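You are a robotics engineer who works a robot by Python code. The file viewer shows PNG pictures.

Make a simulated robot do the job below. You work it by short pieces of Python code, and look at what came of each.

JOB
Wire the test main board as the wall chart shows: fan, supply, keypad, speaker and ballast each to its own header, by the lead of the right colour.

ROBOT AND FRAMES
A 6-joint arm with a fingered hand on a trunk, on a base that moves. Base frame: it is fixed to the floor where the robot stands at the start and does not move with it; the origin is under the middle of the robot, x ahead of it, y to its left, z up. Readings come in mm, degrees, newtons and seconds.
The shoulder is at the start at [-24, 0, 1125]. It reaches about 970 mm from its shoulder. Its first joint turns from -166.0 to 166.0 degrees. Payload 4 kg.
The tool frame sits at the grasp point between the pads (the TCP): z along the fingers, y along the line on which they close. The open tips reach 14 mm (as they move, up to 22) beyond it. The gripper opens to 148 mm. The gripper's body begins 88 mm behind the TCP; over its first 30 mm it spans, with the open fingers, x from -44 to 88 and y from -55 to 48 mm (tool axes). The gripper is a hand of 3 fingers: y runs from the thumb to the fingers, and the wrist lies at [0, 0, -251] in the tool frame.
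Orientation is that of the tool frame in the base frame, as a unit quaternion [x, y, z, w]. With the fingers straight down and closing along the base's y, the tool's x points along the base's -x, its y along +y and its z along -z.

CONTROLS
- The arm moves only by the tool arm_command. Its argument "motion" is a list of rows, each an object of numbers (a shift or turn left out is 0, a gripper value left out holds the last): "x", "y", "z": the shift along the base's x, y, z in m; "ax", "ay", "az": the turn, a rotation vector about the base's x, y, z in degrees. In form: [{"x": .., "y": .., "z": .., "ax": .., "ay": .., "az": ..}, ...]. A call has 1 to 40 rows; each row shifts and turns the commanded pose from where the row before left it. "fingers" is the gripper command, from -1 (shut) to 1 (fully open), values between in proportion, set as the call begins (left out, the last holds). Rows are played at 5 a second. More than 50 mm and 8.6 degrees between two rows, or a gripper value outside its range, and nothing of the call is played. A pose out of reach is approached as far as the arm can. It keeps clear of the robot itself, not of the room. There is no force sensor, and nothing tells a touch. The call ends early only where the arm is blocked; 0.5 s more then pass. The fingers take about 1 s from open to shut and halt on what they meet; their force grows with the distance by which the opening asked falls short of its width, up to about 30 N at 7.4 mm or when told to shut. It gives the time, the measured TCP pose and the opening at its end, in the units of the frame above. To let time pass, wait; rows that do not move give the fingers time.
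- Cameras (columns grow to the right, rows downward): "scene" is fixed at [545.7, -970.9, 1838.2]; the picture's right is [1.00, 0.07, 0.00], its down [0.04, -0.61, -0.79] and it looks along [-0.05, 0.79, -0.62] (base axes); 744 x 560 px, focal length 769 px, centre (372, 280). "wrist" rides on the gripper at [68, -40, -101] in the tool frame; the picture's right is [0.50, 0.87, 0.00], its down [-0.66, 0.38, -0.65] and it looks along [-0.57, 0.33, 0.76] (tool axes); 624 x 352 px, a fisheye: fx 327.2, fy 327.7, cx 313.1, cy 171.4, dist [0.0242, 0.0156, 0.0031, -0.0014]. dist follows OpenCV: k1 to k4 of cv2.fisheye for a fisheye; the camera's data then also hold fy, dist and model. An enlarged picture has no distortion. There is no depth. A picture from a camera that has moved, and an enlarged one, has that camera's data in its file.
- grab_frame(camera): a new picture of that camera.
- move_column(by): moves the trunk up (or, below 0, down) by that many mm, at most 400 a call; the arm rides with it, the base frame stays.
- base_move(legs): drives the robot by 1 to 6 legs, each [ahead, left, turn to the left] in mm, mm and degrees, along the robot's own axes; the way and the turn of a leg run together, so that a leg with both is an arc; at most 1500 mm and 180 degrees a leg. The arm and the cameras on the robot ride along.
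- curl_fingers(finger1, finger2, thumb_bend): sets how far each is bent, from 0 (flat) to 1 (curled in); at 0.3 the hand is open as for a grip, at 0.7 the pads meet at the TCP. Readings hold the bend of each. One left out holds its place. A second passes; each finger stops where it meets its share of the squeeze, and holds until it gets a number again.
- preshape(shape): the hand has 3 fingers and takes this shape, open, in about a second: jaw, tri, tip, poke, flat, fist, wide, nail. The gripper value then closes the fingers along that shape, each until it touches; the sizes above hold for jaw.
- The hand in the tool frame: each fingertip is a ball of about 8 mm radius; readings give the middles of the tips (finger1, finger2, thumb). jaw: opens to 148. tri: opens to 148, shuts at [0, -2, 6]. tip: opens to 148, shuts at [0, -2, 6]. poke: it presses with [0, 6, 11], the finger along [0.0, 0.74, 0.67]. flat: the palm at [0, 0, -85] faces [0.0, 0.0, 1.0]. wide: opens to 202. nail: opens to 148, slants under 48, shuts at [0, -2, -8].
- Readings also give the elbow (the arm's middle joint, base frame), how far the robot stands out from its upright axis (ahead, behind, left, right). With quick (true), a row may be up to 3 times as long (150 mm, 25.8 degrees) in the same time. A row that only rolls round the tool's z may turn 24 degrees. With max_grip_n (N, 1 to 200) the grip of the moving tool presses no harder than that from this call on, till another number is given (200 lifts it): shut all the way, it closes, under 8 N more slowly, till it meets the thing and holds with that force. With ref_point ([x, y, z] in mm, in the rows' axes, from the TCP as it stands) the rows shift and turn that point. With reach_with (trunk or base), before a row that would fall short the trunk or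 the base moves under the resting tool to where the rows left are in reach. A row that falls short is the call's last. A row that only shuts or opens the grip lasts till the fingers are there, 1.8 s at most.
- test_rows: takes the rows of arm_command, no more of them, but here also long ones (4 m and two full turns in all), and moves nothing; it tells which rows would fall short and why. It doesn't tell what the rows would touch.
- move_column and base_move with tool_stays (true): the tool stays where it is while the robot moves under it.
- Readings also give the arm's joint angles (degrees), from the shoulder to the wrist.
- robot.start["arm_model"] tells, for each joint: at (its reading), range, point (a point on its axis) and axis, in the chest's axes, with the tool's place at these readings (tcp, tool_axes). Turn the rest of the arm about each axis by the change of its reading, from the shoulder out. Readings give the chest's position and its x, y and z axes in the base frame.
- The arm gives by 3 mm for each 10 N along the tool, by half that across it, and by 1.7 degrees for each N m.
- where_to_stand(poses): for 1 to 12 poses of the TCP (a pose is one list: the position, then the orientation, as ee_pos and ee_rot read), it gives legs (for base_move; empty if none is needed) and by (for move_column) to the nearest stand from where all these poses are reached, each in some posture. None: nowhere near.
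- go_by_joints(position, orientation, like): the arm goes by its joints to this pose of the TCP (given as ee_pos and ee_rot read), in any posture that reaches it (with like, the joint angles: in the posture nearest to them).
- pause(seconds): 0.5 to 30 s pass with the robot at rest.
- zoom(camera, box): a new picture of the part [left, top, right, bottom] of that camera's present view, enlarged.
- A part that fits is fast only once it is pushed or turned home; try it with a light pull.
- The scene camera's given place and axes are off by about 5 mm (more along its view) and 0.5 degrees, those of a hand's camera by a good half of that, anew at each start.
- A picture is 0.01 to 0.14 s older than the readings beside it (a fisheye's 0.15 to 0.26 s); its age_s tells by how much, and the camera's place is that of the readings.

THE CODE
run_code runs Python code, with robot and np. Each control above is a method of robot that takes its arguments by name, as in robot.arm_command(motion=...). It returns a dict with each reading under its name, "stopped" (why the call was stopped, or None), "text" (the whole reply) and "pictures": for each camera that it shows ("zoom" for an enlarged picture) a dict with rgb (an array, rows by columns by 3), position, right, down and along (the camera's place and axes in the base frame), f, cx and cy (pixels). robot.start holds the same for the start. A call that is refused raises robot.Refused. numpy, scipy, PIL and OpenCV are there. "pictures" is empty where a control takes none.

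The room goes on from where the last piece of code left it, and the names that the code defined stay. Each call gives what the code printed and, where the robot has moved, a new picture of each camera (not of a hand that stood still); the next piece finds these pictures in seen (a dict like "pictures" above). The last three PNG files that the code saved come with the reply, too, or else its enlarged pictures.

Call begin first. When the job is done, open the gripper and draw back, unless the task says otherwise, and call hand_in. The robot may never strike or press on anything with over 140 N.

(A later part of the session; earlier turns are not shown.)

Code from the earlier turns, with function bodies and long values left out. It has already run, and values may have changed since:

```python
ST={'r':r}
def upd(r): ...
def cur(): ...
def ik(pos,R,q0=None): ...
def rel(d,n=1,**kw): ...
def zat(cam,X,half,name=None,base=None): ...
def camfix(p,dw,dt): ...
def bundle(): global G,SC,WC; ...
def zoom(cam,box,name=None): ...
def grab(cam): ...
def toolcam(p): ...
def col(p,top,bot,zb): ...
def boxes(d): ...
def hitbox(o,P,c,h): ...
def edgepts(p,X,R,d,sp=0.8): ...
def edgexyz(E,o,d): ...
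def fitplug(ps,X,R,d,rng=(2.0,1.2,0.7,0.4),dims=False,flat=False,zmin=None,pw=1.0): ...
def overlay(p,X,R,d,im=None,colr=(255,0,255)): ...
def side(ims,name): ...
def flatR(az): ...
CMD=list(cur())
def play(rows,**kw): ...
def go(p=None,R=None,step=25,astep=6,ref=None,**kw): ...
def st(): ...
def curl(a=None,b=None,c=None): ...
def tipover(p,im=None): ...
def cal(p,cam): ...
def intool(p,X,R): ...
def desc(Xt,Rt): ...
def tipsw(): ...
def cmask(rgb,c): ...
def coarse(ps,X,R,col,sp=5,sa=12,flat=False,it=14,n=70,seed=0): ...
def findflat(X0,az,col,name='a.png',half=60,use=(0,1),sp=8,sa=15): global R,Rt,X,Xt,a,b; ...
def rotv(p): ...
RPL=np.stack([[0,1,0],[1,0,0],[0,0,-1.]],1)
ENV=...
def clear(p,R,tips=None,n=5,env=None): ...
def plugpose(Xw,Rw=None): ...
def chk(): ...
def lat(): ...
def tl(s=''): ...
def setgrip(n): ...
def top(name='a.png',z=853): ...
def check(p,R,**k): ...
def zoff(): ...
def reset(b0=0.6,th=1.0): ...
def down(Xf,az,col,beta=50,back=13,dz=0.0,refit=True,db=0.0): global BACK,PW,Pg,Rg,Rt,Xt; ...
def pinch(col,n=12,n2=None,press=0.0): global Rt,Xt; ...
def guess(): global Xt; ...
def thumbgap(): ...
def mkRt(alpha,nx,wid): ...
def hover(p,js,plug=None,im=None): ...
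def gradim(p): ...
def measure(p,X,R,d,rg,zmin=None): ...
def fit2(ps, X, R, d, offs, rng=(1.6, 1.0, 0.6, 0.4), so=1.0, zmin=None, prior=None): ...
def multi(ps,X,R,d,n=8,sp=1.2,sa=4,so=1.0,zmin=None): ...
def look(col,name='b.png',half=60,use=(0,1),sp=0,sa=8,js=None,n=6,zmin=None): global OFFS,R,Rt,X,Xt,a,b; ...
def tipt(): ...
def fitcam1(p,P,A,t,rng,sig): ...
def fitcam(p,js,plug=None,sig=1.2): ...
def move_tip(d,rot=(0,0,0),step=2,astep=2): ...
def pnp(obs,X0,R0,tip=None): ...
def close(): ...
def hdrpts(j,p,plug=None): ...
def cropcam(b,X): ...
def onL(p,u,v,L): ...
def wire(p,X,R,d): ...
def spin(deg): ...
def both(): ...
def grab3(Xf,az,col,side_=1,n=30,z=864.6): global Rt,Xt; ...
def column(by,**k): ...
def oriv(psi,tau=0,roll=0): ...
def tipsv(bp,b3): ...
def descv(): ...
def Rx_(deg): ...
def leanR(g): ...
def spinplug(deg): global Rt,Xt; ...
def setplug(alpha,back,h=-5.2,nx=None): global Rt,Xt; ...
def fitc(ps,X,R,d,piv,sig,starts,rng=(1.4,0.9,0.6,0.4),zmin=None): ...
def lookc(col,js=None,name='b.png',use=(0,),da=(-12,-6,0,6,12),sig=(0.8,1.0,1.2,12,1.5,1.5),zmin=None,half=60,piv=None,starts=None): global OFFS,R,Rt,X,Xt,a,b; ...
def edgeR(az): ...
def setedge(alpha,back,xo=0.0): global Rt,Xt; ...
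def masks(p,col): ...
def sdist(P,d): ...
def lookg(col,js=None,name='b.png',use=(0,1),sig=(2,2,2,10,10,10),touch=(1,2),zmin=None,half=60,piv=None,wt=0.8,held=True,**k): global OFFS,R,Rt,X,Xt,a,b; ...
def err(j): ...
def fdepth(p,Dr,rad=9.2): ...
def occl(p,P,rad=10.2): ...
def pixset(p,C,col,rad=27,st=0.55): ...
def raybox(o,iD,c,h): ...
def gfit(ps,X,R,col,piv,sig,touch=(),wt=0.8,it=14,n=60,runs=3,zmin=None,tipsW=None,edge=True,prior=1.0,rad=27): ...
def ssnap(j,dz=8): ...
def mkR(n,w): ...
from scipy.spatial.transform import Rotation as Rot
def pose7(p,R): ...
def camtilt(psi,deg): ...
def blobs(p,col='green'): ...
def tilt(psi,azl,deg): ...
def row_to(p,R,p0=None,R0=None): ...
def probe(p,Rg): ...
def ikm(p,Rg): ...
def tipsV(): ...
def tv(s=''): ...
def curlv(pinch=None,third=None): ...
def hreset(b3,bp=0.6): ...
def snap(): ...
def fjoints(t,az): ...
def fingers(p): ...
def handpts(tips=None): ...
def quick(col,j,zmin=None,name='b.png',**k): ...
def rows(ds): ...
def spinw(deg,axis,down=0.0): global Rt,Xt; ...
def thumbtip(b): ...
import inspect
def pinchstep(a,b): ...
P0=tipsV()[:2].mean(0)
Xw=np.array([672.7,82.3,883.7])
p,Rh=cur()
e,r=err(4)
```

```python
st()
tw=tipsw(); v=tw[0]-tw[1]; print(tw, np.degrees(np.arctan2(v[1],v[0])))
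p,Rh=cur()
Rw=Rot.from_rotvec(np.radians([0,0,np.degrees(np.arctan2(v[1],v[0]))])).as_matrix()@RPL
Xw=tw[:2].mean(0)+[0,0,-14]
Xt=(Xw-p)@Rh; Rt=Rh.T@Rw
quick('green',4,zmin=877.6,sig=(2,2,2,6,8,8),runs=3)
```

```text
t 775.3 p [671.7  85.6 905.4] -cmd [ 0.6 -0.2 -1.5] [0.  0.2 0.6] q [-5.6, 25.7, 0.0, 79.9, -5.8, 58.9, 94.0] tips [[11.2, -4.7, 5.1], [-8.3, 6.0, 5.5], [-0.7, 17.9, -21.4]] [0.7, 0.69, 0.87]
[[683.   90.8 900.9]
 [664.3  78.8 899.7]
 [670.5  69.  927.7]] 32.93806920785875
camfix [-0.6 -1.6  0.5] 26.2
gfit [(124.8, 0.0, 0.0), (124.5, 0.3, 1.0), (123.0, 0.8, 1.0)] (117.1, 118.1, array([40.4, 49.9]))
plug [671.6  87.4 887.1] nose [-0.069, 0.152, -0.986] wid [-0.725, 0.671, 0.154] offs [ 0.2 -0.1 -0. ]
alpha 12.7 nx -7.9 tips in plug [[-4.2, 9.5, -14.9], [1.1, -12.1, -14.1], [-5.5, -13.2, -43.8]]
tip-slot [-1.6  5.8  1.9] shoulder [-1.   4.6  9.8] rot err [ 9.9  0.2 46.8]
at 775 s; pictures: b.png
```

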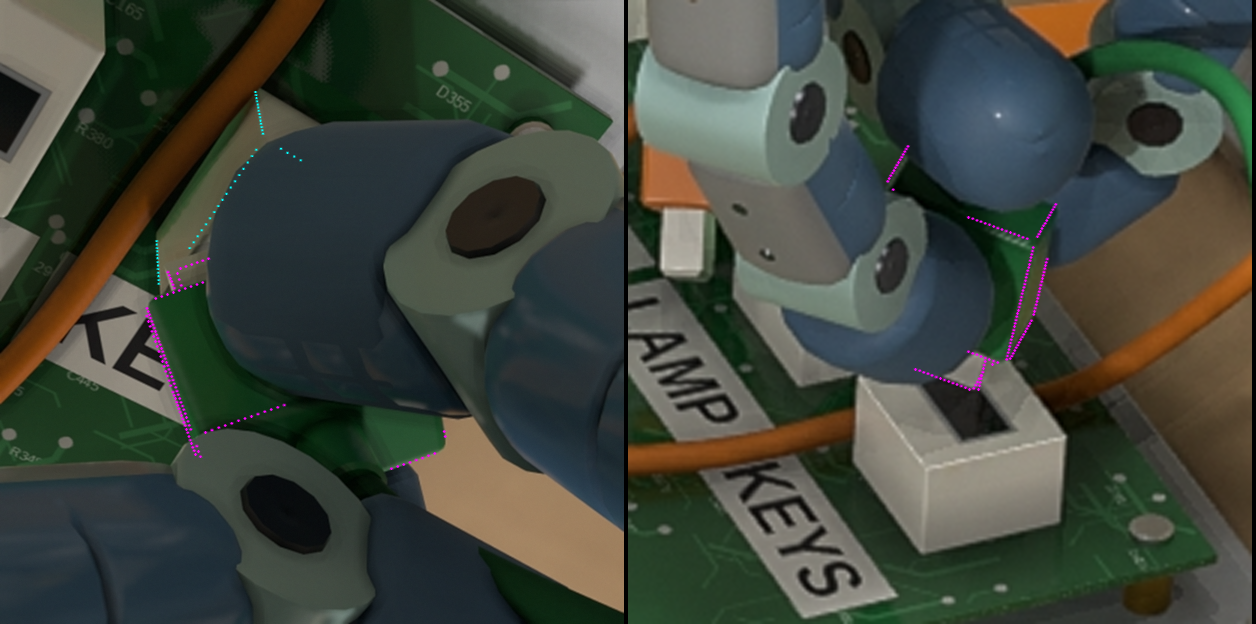

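```python
e,r=err(4)
move_tip([-e[0],-e[1],0.5],rot=-r,astep=4)
st()
quick('green',4,zmin=877.6,sig=(1,1,1.5,3,4,4),runs=2)
```

```text
t 778.1 p [671.1  85.9 905.6] -cmd [ 0.   0.  -2.1] [-0.3  0.2  0.4] q [-10.2, 32.5, 0.0, 68.8, -16.9, 73.8, 148.2] tips [[11.2, -4.7, 5.1], [-8.3, 6.0, 5.5], [-0.2, 16.0, -20.9]] [0.71, 0.69, 0.87]
camfix [-2.2 -1.4 -2. ] 54.7
gfit [(183.1, 0.0, 0.0), (182.5, 0.3, 1.4)] (301.0, 294.5, array([31.6, 63.7]))
plug [672.2  83.2 888. ] nose [0.071, 0.012, -0.997] wid [0.004, 1.0, 0.012] offs [-0.1 -0.  -0.1]
alpha 16.1 nx -5.4 tips in plug [[-4.1, 8.4, -11.6], [1.1, -13.2, -12.3], [-4.2, -10.7, -41.1]]
tip-slot [0.2 0.5 2.7] shoulder [-0.4  0.4 10.6] rot err [ 0.7 -4.1 -0.3]
at 778 s; pictures: scene, wrist, b.png
```

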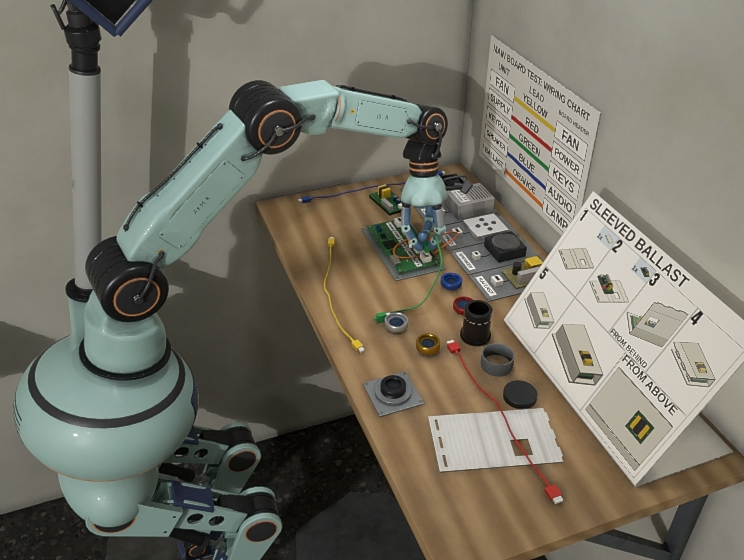

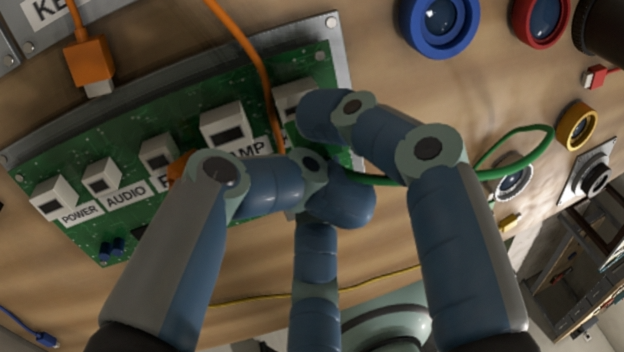

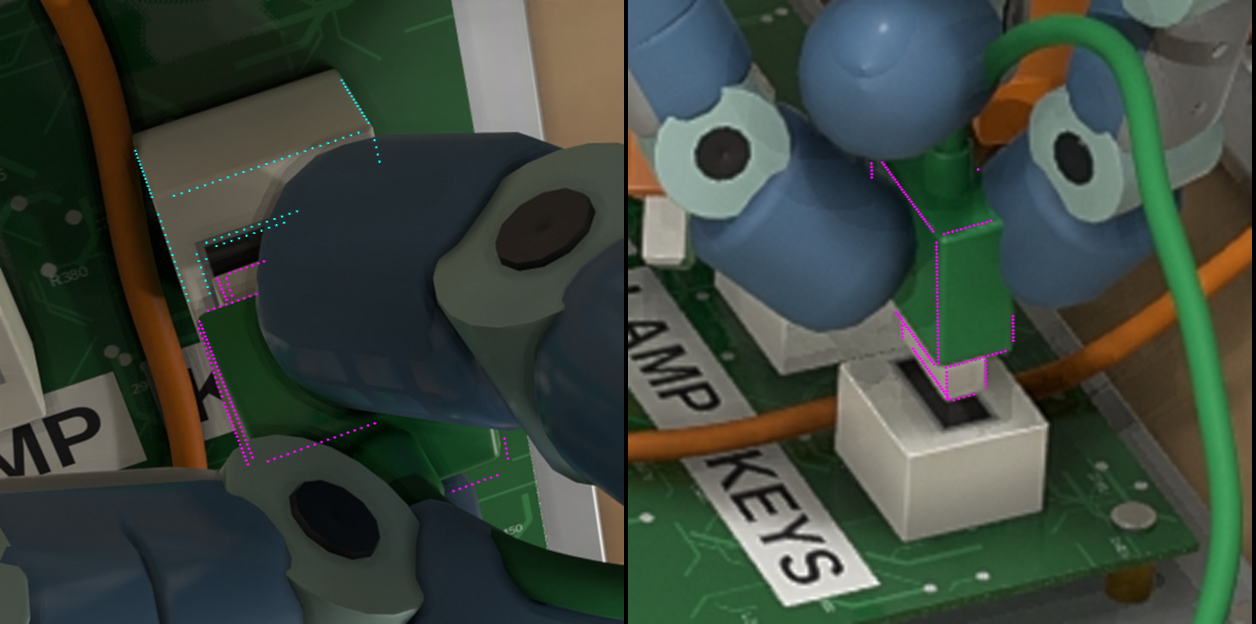

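```python
e,r=err(4)
move_tip([-e[0]*0.7,-e[1]*0.7,-4.5],rot=-r*0.6)
quick('green',4,zmin=877.6,sig=(1,1,1.5,3,4,4),runs=2)
for b in (0.87,0.84,0.82,0.8,0.78):
    J=fjoints(thumbtip(b),-90); print(b,[((j-Xt)@Rt).round(1) for j in J[:2]])
st()
```

```text
camfix [-2.2 -1.3 -0.1] 43.8
gfit [(189.0, 0.0, 0.0), (187.5, 0.2, 1.8)] (323.8, 315.6, array([38.8, 56.4]))
plug [671.9  83.2 885.1] nose [0.063, 0.082, -0.995] wid [-0.06, 0.995, 0.078] offs [0.  0.1 0.1]
alpha 20.5 nx -6.9 tips in plug [[-3.2, 9.9, -13.8], [2.2, -12.3, -14.0], [-1.1, -9.1, -43.0]]
tip-slot [-0.2  1.  -0.3] shoulder [-0.7  0.4  7.7] rot err [ 4.6 -3.8  3.3]
0.87 [array([ -2.5,  -9.9, -41.1]), array([ 12.4,   5.9, -34.2])]
0.84 [array([ -1.7,  -8.3, -36.2]), array([ 13.9,   7.8, -31.4])]
0.82 [array([ -1.,  -7., -33.]), array([ 14.9,   9.2, -29.6])]
0.8 [array([ -0.2,  -5.7, -29.8]), array([ 16. ,  10.5, -27.9])]
0.78 [array([  0.8,  -4. , -25.6]), array([ 17.3,  12.2, -25.6])]
t 779.0 p [671.6  85.1 902.8] -cmd [-0.5 -0.7 -0.5] [-0.   0.   0.3] q [-10.0, 34.5, 0.0, 66.0, -16.4, 76.6, 147.1] tips [[11.2, -5.8, 3.8], [-8.3, 6.0, 5.5], [-0.2, 16.0, -20.9]] [0.71, 0.69, 0.85]
at 779 s; pictures: scene, wrist, b.png
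```

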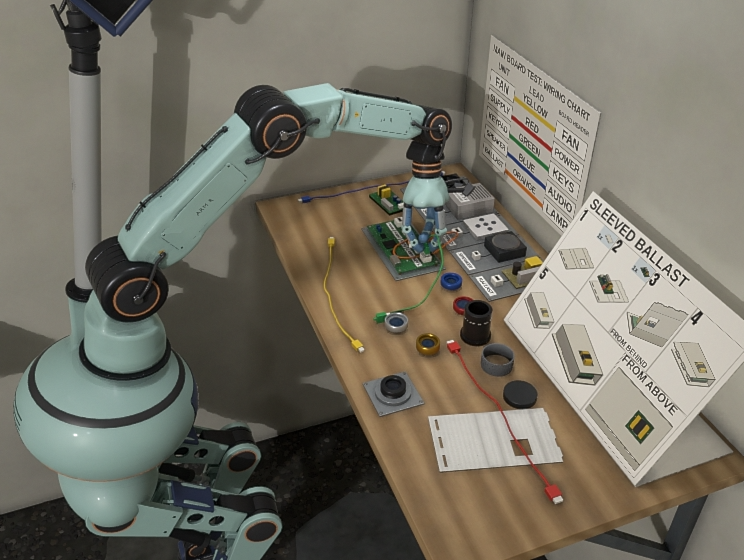

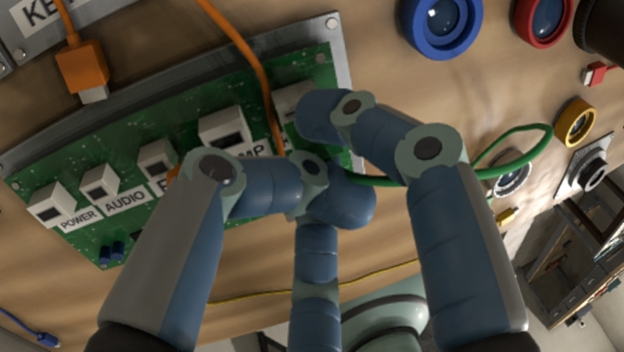

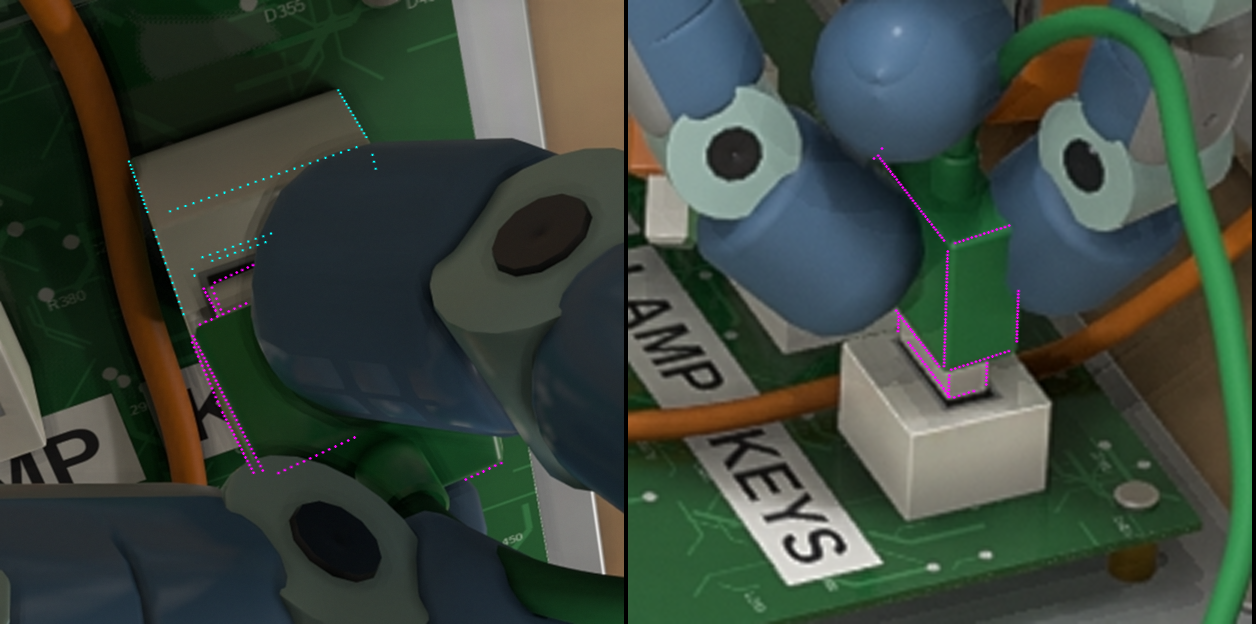

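```python
rel([0,-1,0]); rel([0,0,-2])
ims=[ssnap(4,14)]
curl(None,None,0.82); st(); ims.append(ssnap(4,14))
curl(None,None,0.80); st(); ims.append(ssnap(4,14))
side(ims,'a.png')
quick('green',4,zmin=877.6,sig=(1,1,1.5,3,4,4),runs=2)
```

```text
t 780.9 p [670.6  85.7 901. ] -cmd [-1.5  1.  -0.3] [-0.   0.   0.3] q [-10.0, 34.5, 0.0, 66.1, -16.4, 76.5, 147.1] tips [[8.1, -11.0, 0.4], [-8.9, 2.2, 5.1], [-1.0, 15.2, -18.5]] [0.73, 0.7, 0.87]
t 783.5 p [670.7  85.6 900.6] -cmd [-1.3  0.8 -0.7] [ 0.1 -0.   0.3] q [-10.0, 34.5, 0.0, 66.1, -16.4, 76.4, 147.1] tips [[5.6, -12.0, 0.1], [-8.3, 4.4, 5.3], [0.3, 13.2, -18.6]] [0.74, 0.7, 0.82]
camfix [-2.2 -1.7  1.2] 37.0
gfit [(101.4, 0.0, 0.0), (101.0, 0.2, 1.4)] (146.3, 144.2, array([ 0. , 59.1]))
plug [673.6  85.1 883.7] nose [0.039, 0.02, -0.999] wid [-0.192, 0.981, 0.013] offs [ 0. -0. -0.]
alpha 16.9 nx -5.6 tips in plug [[1.9, 8.6, -16.2], [2.4, -13.4, -14.6], [-3.3, -10.9, -40.8]]
tip-slot [ 1.3  2.4 -1.7] shoulder [1.  2.3 6.3] rot err [ 1.  -2.3 11.1]
at 784 s; pictures: scene, wrist, a.png, b.png
```

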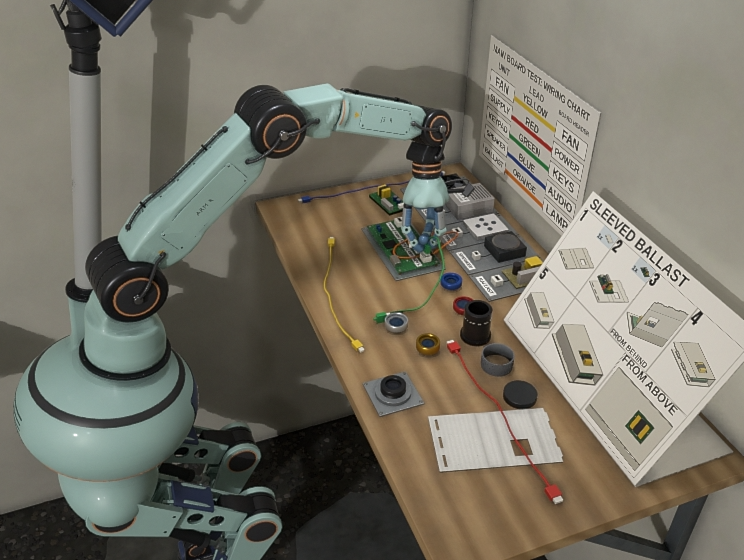

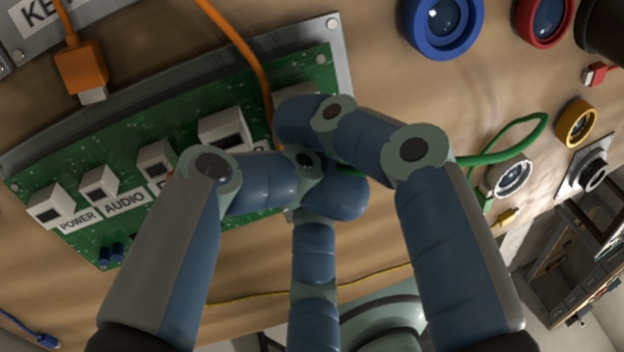

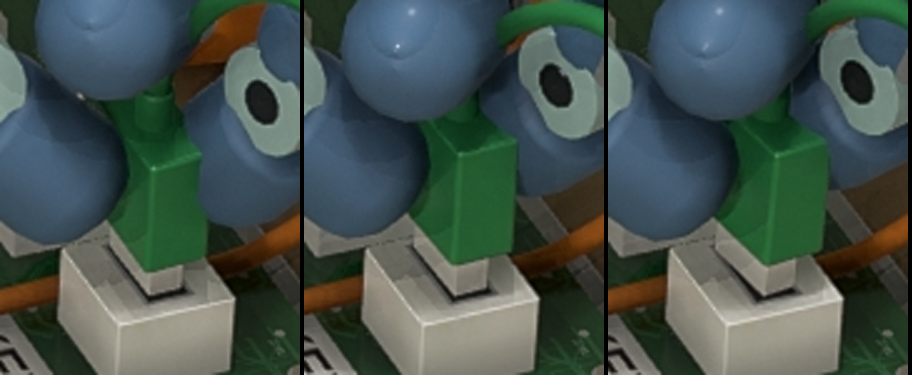

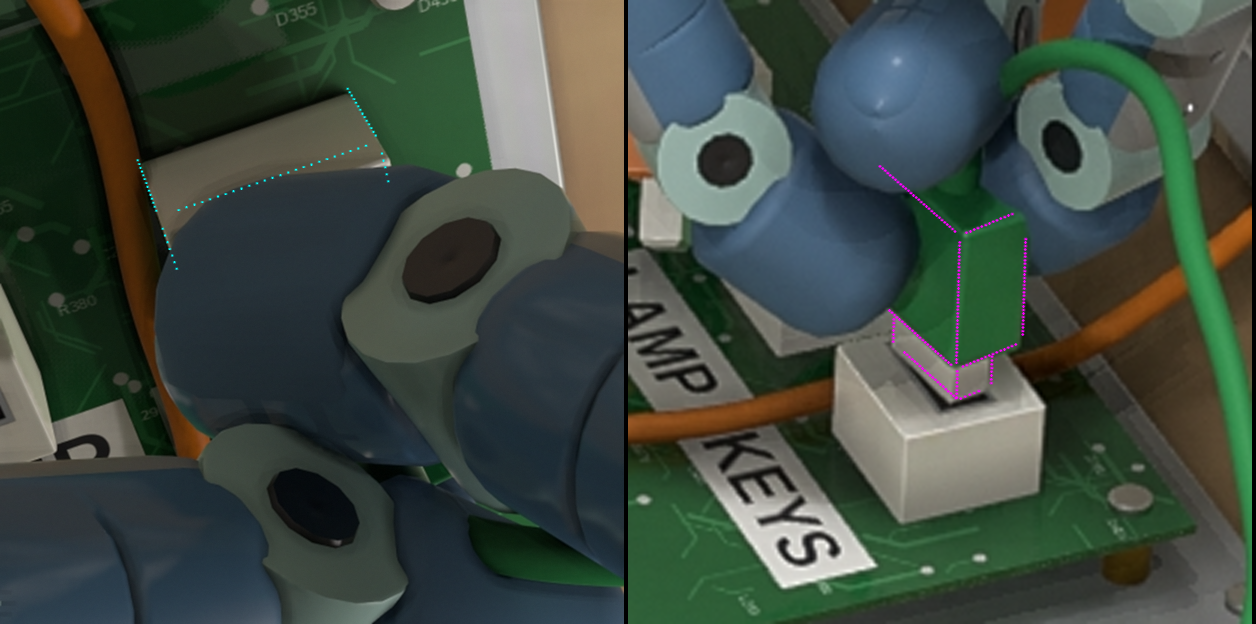

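```python
move_tip([-0.8,-1.0,0.8],rot=[0,1.5,-11])
ims=[ssnap(4,14)]
quick('green',4,zmin=877.6,sig=(1,1,1.5,3,4,4),runs=2,use=('scene',)) if False else quick('green',4,zmin=877.6,sig=(1,1,1.5,3,4,4),runs=2)
st()
side(ims,'a.png')
```

```text
camfix [-2.4 -0.3 -0.1] 35.5
gfit [(101.5, 0.0, 0.0), (98.5, 0.2, 0.8)] (181.4, 175.8, array([ 1.6, 47.5]))
plug [675.   87.5 881.9] nose [0.053, 0.05, -0.997] wid [-0.102, 0.994, 0.045] offs [-0.1  0.1  0. ]
alpha 20.0 nx -5.8 tips in plug [[-0.3, 7.8, -16.3], [1.2, -14.3, -17.3], [-3.6, -11.5, -42.6]]
tip-slot [ 2.8  5.  -3.5] shoulder [2.4 4.6 4.5] rot err [ 2.7 -3.2  5.8]
t 785.0 p [670.9  84.6 902.3] -cmd [-0.8 -0.1  0.1] [0.  0.2 0.5] q [-9.1, 37.9, 0.0, 59.7, -14.0, 83.2, 155.0] tips [[5.1, -13.0, 0.5], [-7.8, 4.7, 4.5], [0.3, 13.2, -18.6]] [0.75, 0.7, 0.82]
at 785 s; pictures: scene, wrist, b.png, a.png
```

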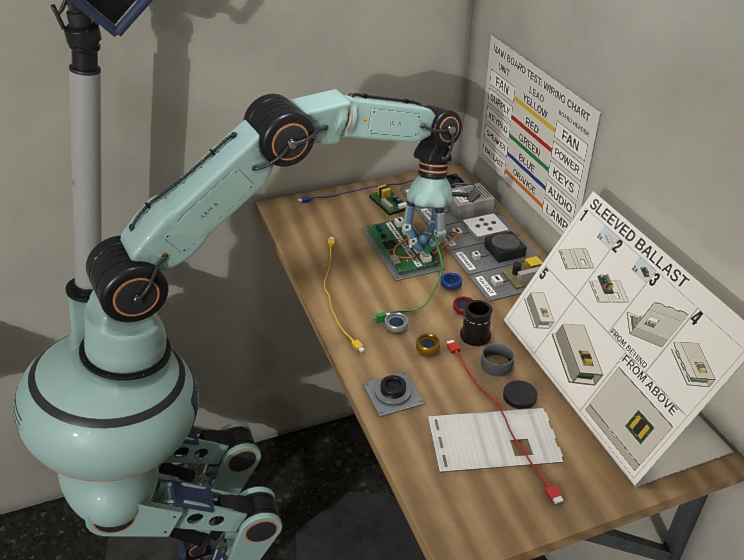

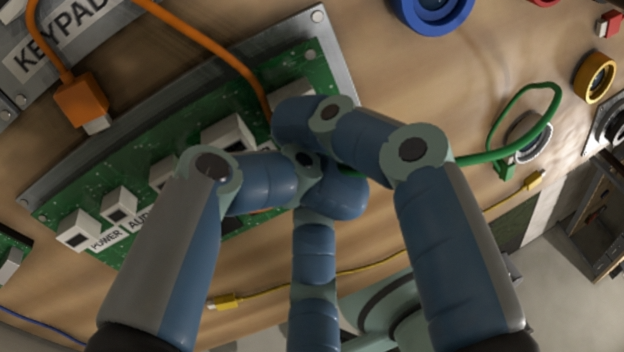

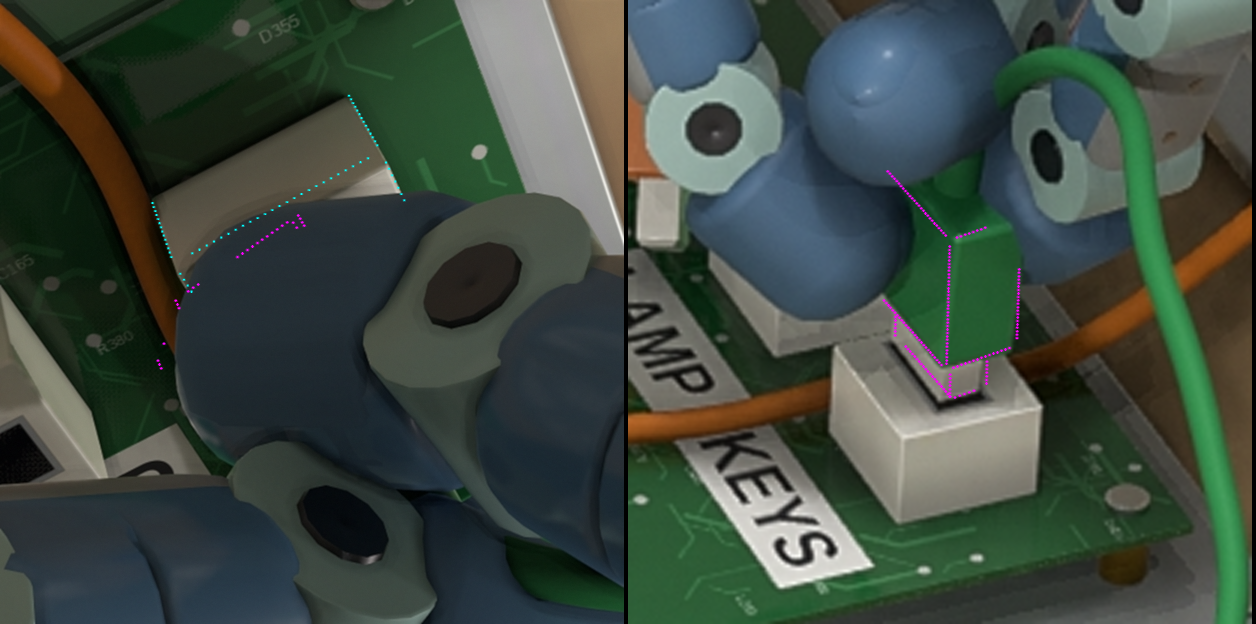

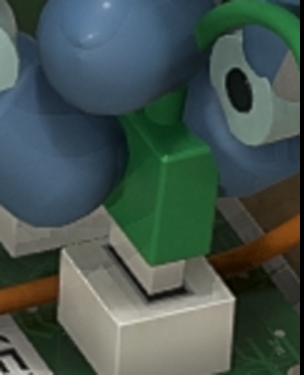

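```python
move_tip([0,0,0],rot=[-1,2,-3])
ims=[]
for k in range(4):
    rel([0,0,-2]); st(); ims.append(ssnap(4,14))
side(ims,'a.png')
```

```text
t 786.4 p [671.6  85.5 901.7] -cmd [-1.   0.   1.2] [0.  0.3 0.6] q [-9.2, 40.7, 0.0, 54.8, -13.9, 87.9, 157.1] tips [[4.9, -13.2, -1.2], [-7.3, 4.2, 4.0], [-0.4, 13.4, -17.0]] [0.75, 0.7, 0.83]
t 786.9 p [670.6  85.7 897.5] -cmd [-2.   0.3 -1. ] [0.1 0.4 0.5] q [-9.2, 40.8, 0.0, 55.1, -13.9, 87.6, 157.2] tips [[4.9, -13.2, -1.2], [-5.7, 4.4, 3.6], [-0.4, 13.4, -17.0]] [0.75, 0.71, 0.81]
t 787.6 p [672.1  84.8 897.3] -cmd [-0.4 -0.7  0.8] [0.  0.5 0.6] q [-9.2, 41.0, 0.0, 54.9, -13.9, 87.5, 157.2] tips [[4.1, -11.8, -1.3], [-10.2, 3.7, 7.5], [0.5, 12.3, -18.0]] [0.75, 0.68, 0.8]
t 788.2 p [672.3  85.6 895.4] -cmd [-0.3  0.1  0.9] [0.  0.5 0.6] q [-9.2, 41.1, 0.0, 55.0, -13.9, 87.4, 157.2] tips [[4.3, -13.0, -1.1], [-9.8, 1.1, 6.4], [-0.4, 8.0, -18.7]] [0.75, 0.69, 0.85]
at 788 s; pictures: scene, wrist, a.png
```

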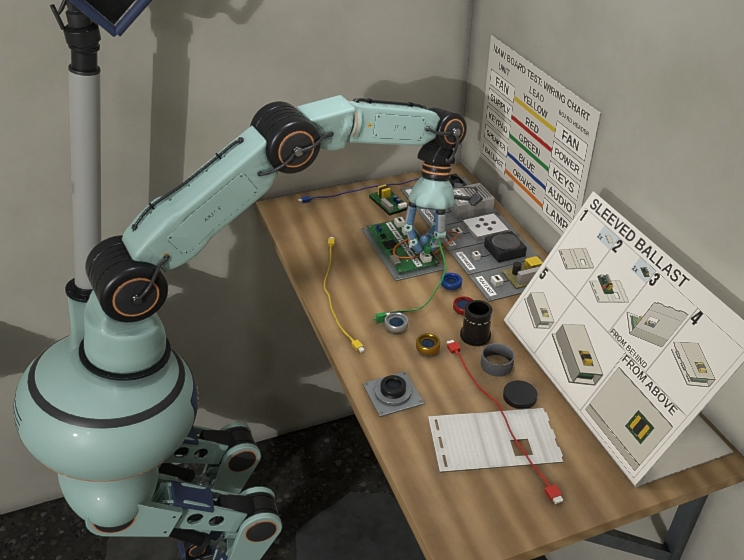

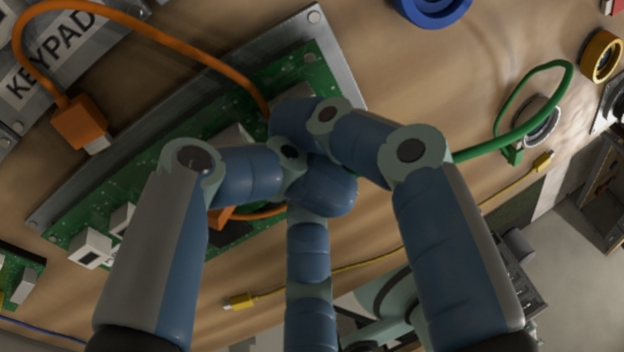

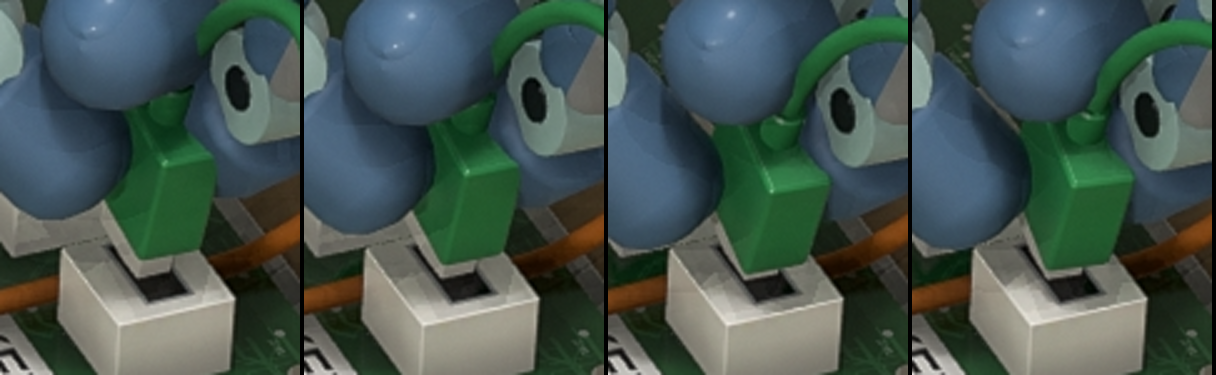

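```python
rel([0,0,6],2); st()
tw=tipsw(); print(tw)
p,Rh=cur()
Rw=Rot.from_rotvec(np.radians([20,0,0])).as_matrix()@RPL
Xw=tw[:2].mean(0)+Rw[:,2]*15
Xt=(Xw-p)@Rh; Rt=Rh.T@Rw
quick('green',4,zmin=877.6,sig=(2,2,2,6,10,8),runs=3)
```

```text
t 789.1 p [672.1  86.5 899.8] -cmd [-0.4  1.  -0.7] [0.  0.5 0.6] q [-9.2, 40.8, 0.0, 55.0, -13.9, 87.7, 157.2] tips [[4.3, -11.7, 0.0], [-6.5, 9.9, 5.2], [0.2, 14.6, -16.4]] [0.75, 0.7, 0.87]
[[683.8  89.1 896.5]
 [659.4  85.3 897.4]
 [664.1  82.7 919.9]]
camfix [-2.6 -1.3 -0.7] 41.9
gfit [(58.0, 0.0, 0.0), (55.9, 1.0, 2.7), (55.4, 0.7, 1.9)] (124.2, 121.8, array([ 1. , 20.7]))
plug [672.6  90.2 883.8] nose [0.081, 0.22, -0.972] wid [-0.188, 0.961, 0.202] offs [-0.   0.1  0.1]
alpha 29.4 nx -12.6 tips in plug [[-2.0, 9.5, -12.0], [-0.8, -14.9, -15.6], [0.4, -8.2, -37.7]]
tip-slot [ 0.7  9.1 -1.3] shoulder [0.  7.3 6.4] rot err [12.3 -5.8 10.3]
at 789 s; pictures: scene, wrist, b.png
```

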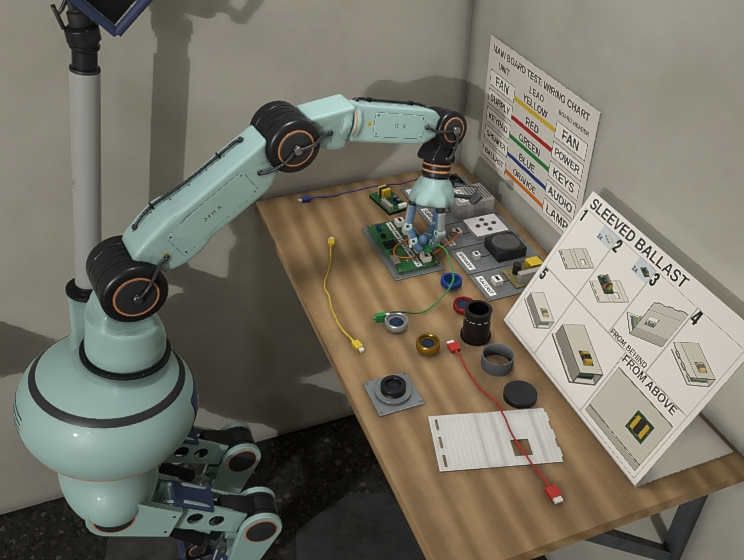

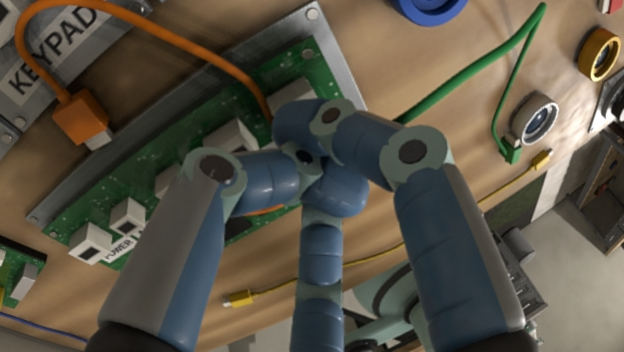

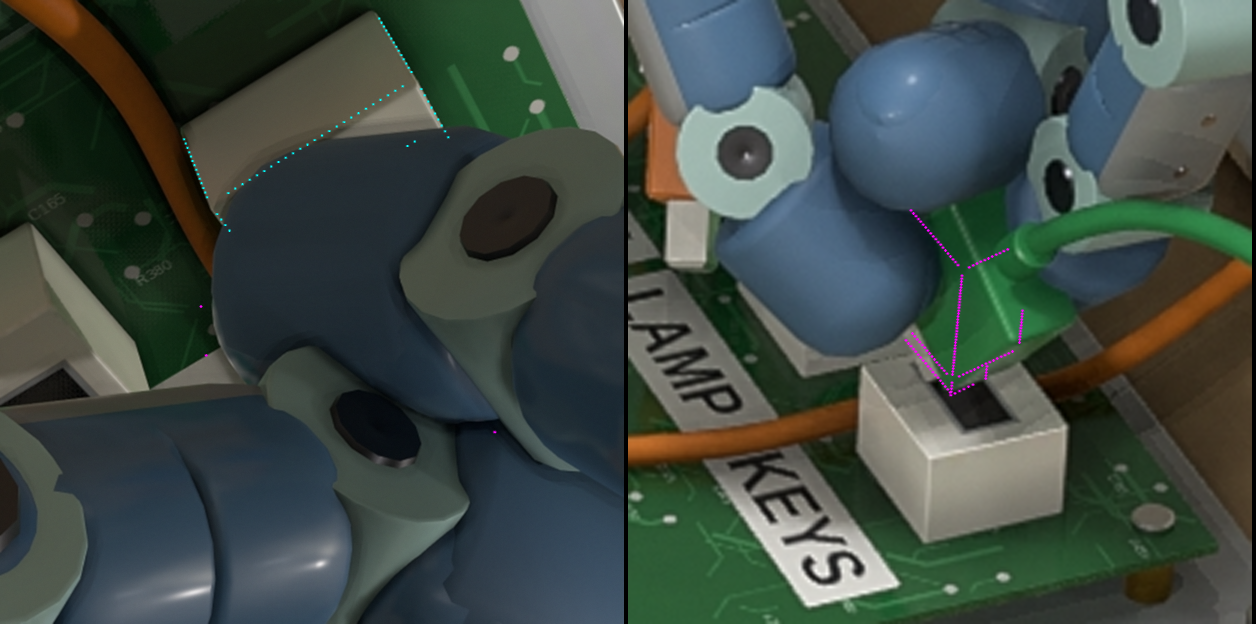

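```python
p,Rh=cur()
Rw=Rot.from_rotvec(np.radians([35,15,10])).as_matrix()@RPL
Xw=tw[:2].mean(0)+Rw[:,2]*14
Xt=(Xw-p)@Rh; Rt=Rh.T@Rw
lookg('green',js=[4],zmin=877.6,sig=(2,2,2,8,10,8),runs=4,name='b.png')
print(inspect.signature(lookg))
```

```text
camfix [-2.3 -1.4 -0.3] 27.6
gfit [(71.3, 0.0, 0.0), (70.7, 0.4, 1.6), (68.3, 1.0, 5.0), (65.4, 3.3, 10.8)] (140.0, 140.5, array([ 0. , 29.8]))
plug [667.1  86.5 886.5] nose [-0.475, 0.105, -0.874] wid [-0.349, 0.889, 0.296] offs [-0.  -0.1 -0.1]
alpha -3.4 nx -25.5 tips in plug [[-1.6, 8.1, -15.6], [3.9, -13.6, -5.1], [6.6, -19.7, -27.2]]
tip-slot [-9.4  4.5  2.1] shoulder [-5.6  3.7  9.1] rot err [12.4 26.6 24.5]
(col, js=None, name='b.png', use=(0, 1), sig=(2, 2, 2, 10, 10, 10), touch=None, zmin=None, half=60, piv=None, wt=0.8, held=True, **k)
at 789 s; pictures: b.png
```

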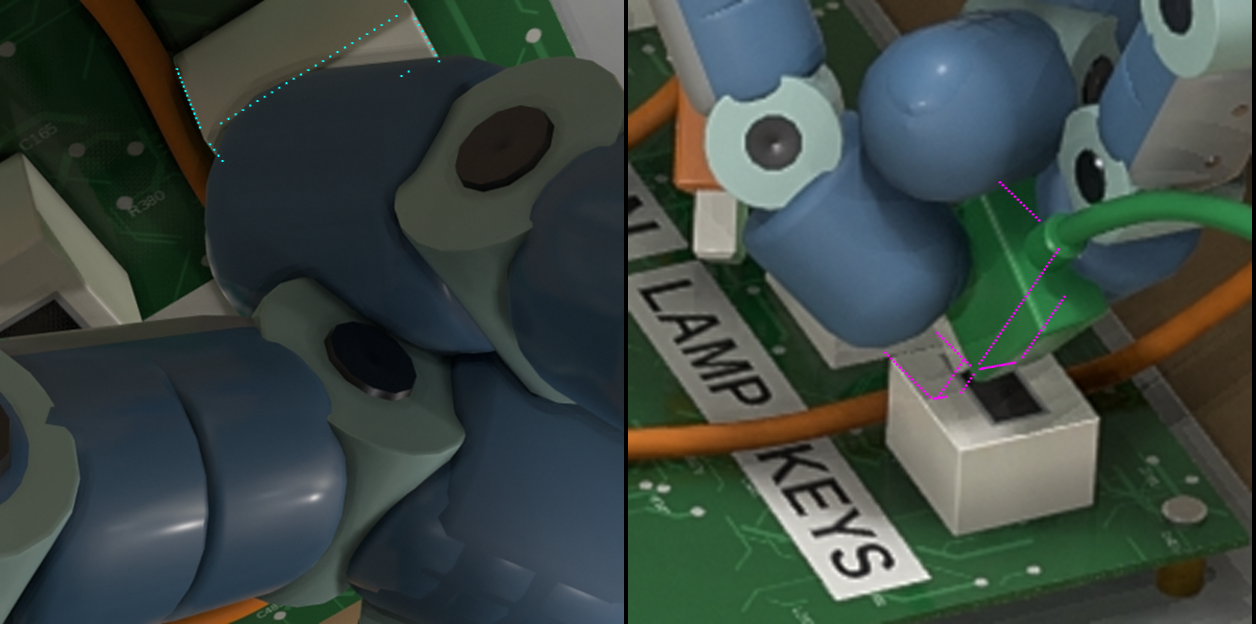

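```python
rel([0,0,30],3)
P0=tipsV()[:2].mean(0)
tw=tipsw(); v=tw[0]-tw[1]; v/=np.linalg.norm(v)
# make hand vertical, keep the pinch along D
Rh=CMD[1]; z=Rh[:,2]; ax=np.cross(z,[0,0,-1.]); Rn=Rot.from_rotvec(ax/np.linalg.norm(ax)*np.arcsin(np.linalg.norm(ax))).as_matrix()@Rh
go([545,140,925],Rn,ref=P0,step=12,astep=3)
st(); print(tipsw())
go([545,140,885],None,ref=P0,step=10)
st(); print(tipsw())
b=zat('scene',[545,140,875],50,'a.png')
```

```text
t 793.1 p [541.3 137.  924.8] -cmd [-1.3  0.7 -1.8] [-0.   0.3  0.4] q [-11.8, 10.2, 0.0, 102.3, -2.7, 56.8, 158.8] tips [[4.5, -13.1, -1.1], [-10.1, 1.7, 6.2], [-0.2, 11.6, -18.5]] [0.75, 0.69, 0.81]
[[554.7 140.5 925.8]
 [534.2 144.4 918.6]
 [531.7 130.7 943.4]]
t 794.4 p [540.9 135.8 886.7] -cmd [-1.7 -0.4  0.1] [-0.   0.3  0.4] q [-11.4, 13.2, 0.0, 105.0, -2.8, 51.3, 158.7] tips [[4.5, -13.1, -1.1], [-10.1, 1.7, 6.2], [-0.4, 12.6, -18.2]] [0.75, 0.69, 0.81]
[[554.3 139.4 887.7]
 [533.8 143.3 880.5]
 [530.3 129.2 905. ]]
at 794 s; pictures: scene, wrist, a.png
```

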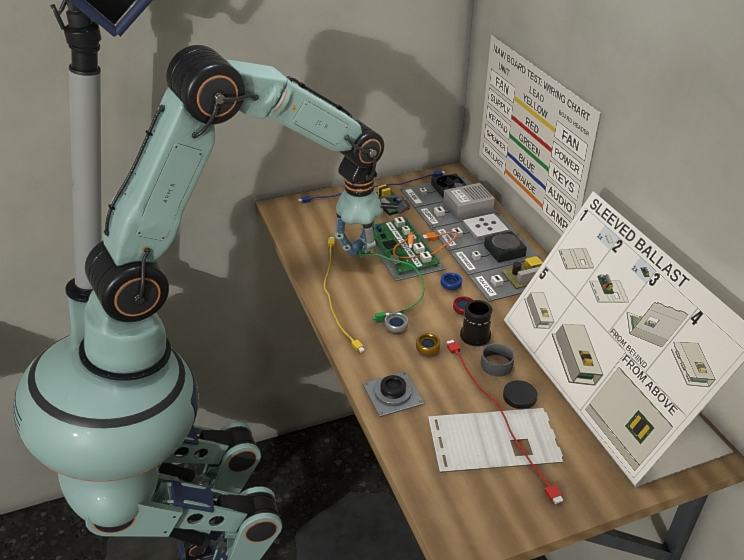

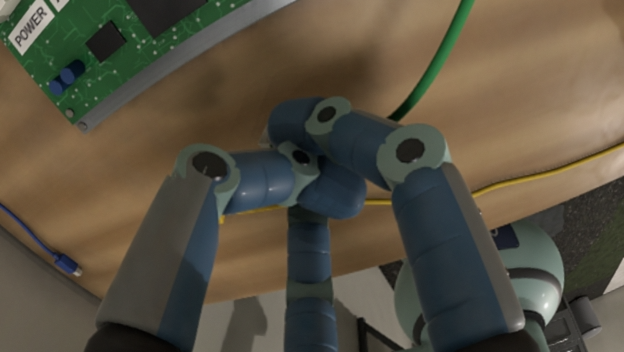

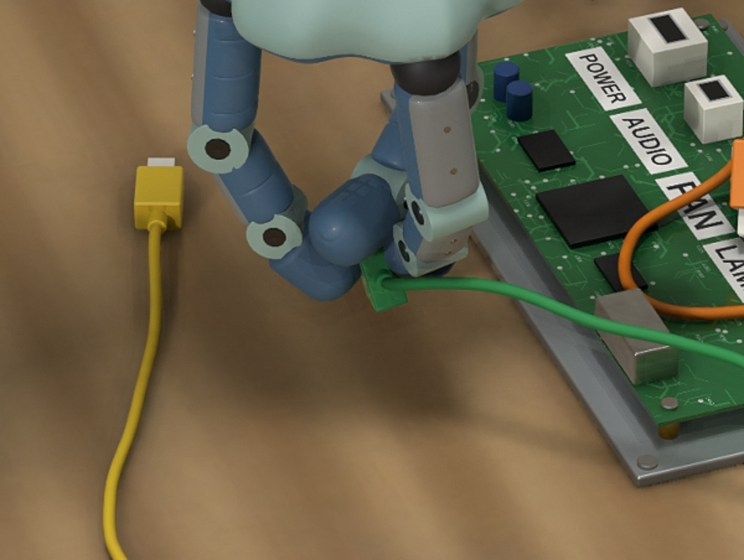

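```python
go([542,160,866],None,ref=P0,step=6)
curl(0.62,0.6,None); st()
rel([0,0,70],5)
b=zat('scene',[545,140,865],60,'a.png')
print(ENV)
```

```text
t 797.2 p [540.1 156.6 867.6] -cmd [0.5 0.4 0. ] [-0.   0.3  0.4] q [-13.8, 15.1, 0.0, 105.7, -3.5, 48.7, 161.6] tips [[13.2, 8.7, 4.2], [-21.5, 14.8, 4.6], [0.4, 11.2, -15.5]] [0.66, 0.61, 0.82]
{'table': (386, 930, -560, 462, 850), 'pcb': (603, 698, 62, 250, 862), 'usb': (598, 618, 80, 110, 875), 'caps': (615, 632, 210, 240, 875), 'hdrs': (663, 682, 72, 238, 877.5), 'plates': (742, 915, -78, 390, 853), 'supply': (813, 902, 213, 287, 889), 'speaker': (823, 892, 30, 92, 885), 'keypad': (817, 902, 118, 192, 865), 'fan': (823, 890, 312, 378, 874), 'ballast': (813, 900, -62, -4, 885), 'bring': (666, 714, -14, 34, 866), 'rring': (660, 708, -100, -52, 866), 'tube': (640, 698, -190, -132, 928), 'silver': (514, 562, -100, -52, 866), 'gold': (546, 596, -178, -128, 868), 'mount': (420, 505, -288, -200, 885), 'wallL': (0, 1000, 462, 600, 3000), 'wallB': (930, 1100, -600, 600, 3000), 'sign': (742, 930, -560, -135, 1130), 'sfan': (774, 792, np.float64(333.91394687548734), np.float64(353.91394687548734), 868), 'ssupply': (774, 792, np.float64(239.34959233804636), np.float64(259.34959233804636), 868), 'skeypad': (774, 792, np.float64(145.07017414431294), np.float64(165.07017414431294), 868), 'sspeaker': (774, 792, np.float64(51.01568995219856), np.float64(71.01568995219856), 868), 'sballast': (774, 792, np.float64(-43.20323292462964), np.float64(-23.20323292462964), 868), 'lpcb': (655, 730, 285, 398, 859), 'ltraf': (670, 710, 350, 388, 886), 'lblock': (660, 690, 295, 345, 874), 'lcaps': (690, 720, 290, 345, 876), 'orangeB': (660, 674, 135, 156, 896)}
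at 799 s; pictures: scene, wrist, a.png
```

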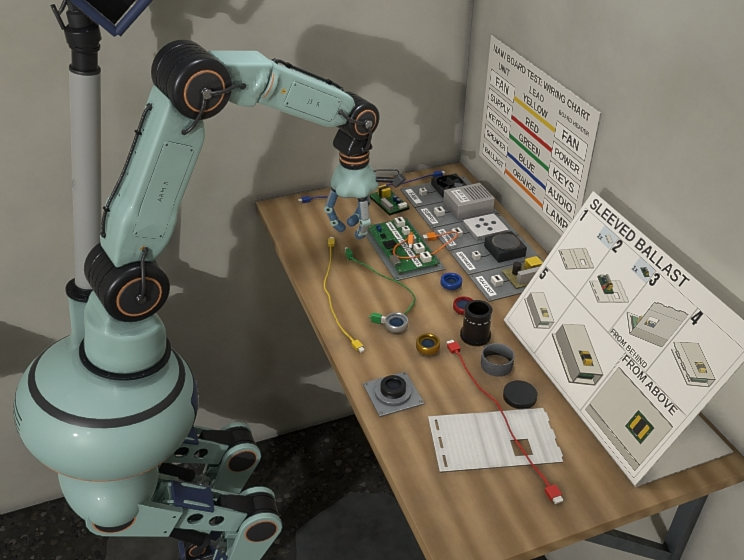

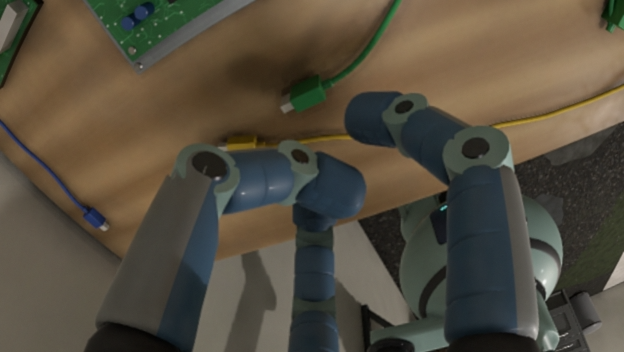

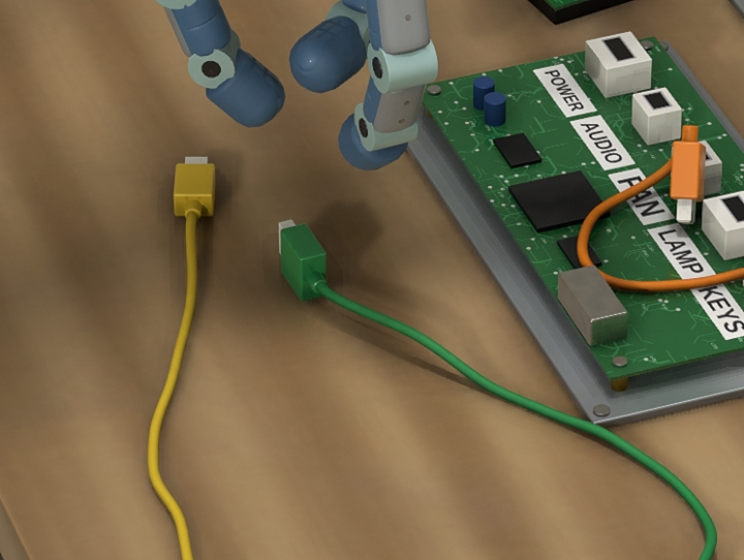

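```python
print([ (j['range']) for j in robot.start['arm_model']['joints']] if 'joints' in robot.start['arm_model'] else robot.start['arm_model'])
for Rr in (RPL,RPL@np.diag([-1,-1,1.])):
    print(ik(np.array([665,140,900.]),Rr))
print(cur())
```

```text
{'at': [5.41, -8.79, 0.0, 109.67, 0.75, 71.56, -95.6], 'range': [[-164.0, 164.0], [-84.0, 118.0], [0.0, 0.0], [2.0, 147.0], [-164.0, 164.0], [-115.0, 115.0], [-172.0, 172.0]], 'point': [[30.0, 0.0, -167.5], [30.0, 0.0, 0.0], [12.9, 1.6, 111.0], [10.4, 1.9, 375.8], [125.7, -9.1, 392.3], [355.5, -30.8, 347.9], [364.7, -30.8, 278.6]], 'axis': [[0.0, 0.0, -1.0], [0.0942, 0.9956, 0.0], [0.0, 0.0, 0.0], [0.0942, 0.9956, 0.0], [0.9777, -0.0925, -0.1887], [0.0967, 0.9952, 0.0129], [0.1323, 0.0, -0.9912]], 'slides': [False, False, False, False, False, False, False], 'tcp': [388.6, -30.8, 99.5], 'tool_axes': [[-0.9912, 0.0, -0.1323], [0.0, 1.0, 0.0], [0.1323, 0.0, -0.9912]]}
(array([-9.4, 29.1,  0. , 74.6, -2. , 65.2,  9.7]), np.True_)
(array([ -9.4,  29.1,   0. ,  74.6,  -2. ,  65.2, 189.7]), False)
(array([539.5, 156.7, 937.3]), array([[ 0.6, -0.8, -0. ],
       [-0.8, -0.6, -0. ],
       [-0. ,  0. , -1. ]]))
at 799 s; pictures: none, as the robot has not moved
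```

```python
rel([0,0,60],3)
Rm=Rot.from_rotvec([0,0,np.radians(70)]).as_matrix()@CMD[1]
go([600,140,1000],Rm,step=25,astep=8)
go([650,140,1000],RPL,step=25,astep=8)
setgrip(30); upd(robot.preshape(shape='tri')); 
for v in (-0.4,-0.55):
    play([{}]*4,fingers=v); print(v,ST['r']['fingertips'],ST['r']['bend'],ST['r'].get('opening'))
go([660,140,935],RPL,step=15)
st()
Xw=np.array([663,136,873.]); Rw=Rot.from_rotvec(np.radians([-15,10,0])).as_matrix()@RPL
p,Rh=cur(); Xt=(Xw-p)@Rh; Rt=Rh.T@Rw
lookg('orange',js=[2,3],sig=(3,3,2,12,12,20),runs=4,held=False,zmin=861)
```

```text
-0.4 [[25.9, 15.1, 5.1], [-25.0, 15.0, 5.8], [0.1, -31.2, 5.5]] [0.59, 0.58, 0.58] None
-0.55 [[20.8, 11.9, 6.2], [-21.2, 11.9, 6.4], [-0.1, -25.1, 5.9]] [0.61, 0.61, 0.61] None
t 812.6 p [659.  141.  935.2] -cmd [-1.   1.   0.2] [-0.  -0.   0.3] q [-9.8, 26.4, 0.0, 73.4, -2.1, 69.0, 9.7] tips [[20.8, 11.9, 6.2], [-21.2, 11.9, 6.4], [-0.1, -25.1, 5.9]] [0.61, 0.61, 0.61]
camfix [ 0.7 -0.4 -0.2] 279.3
gfit [(262.8, 0.0, 0.0), (262.4, 0.1, 0.3), (255.3, 0.2, 0.9), (250.9, 0.8, 1.8)] (165.5, 140.1, array([ 86.8, 136. ]))
plug [660.3 134.1 873.2] nose [-0.233, -0.552, -0.801] wid [0.425, 0.683, -0.594] offs [-0.1  0.3  0.3]
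alpha 16.4 nx -33.4 tips in plug [[-9.6, 1.7, -61.9], [-38.1, 22.0, -38.6], [-39.8, -20.4, -41.9]]
tip-slot [-14.1 -25.3 -10.6] shoulder [-12.2 -20.9  -4.2] rot err [-36.9   5.1 -29.1]
at 813 s; pictures: scene, wrist, b.png
```

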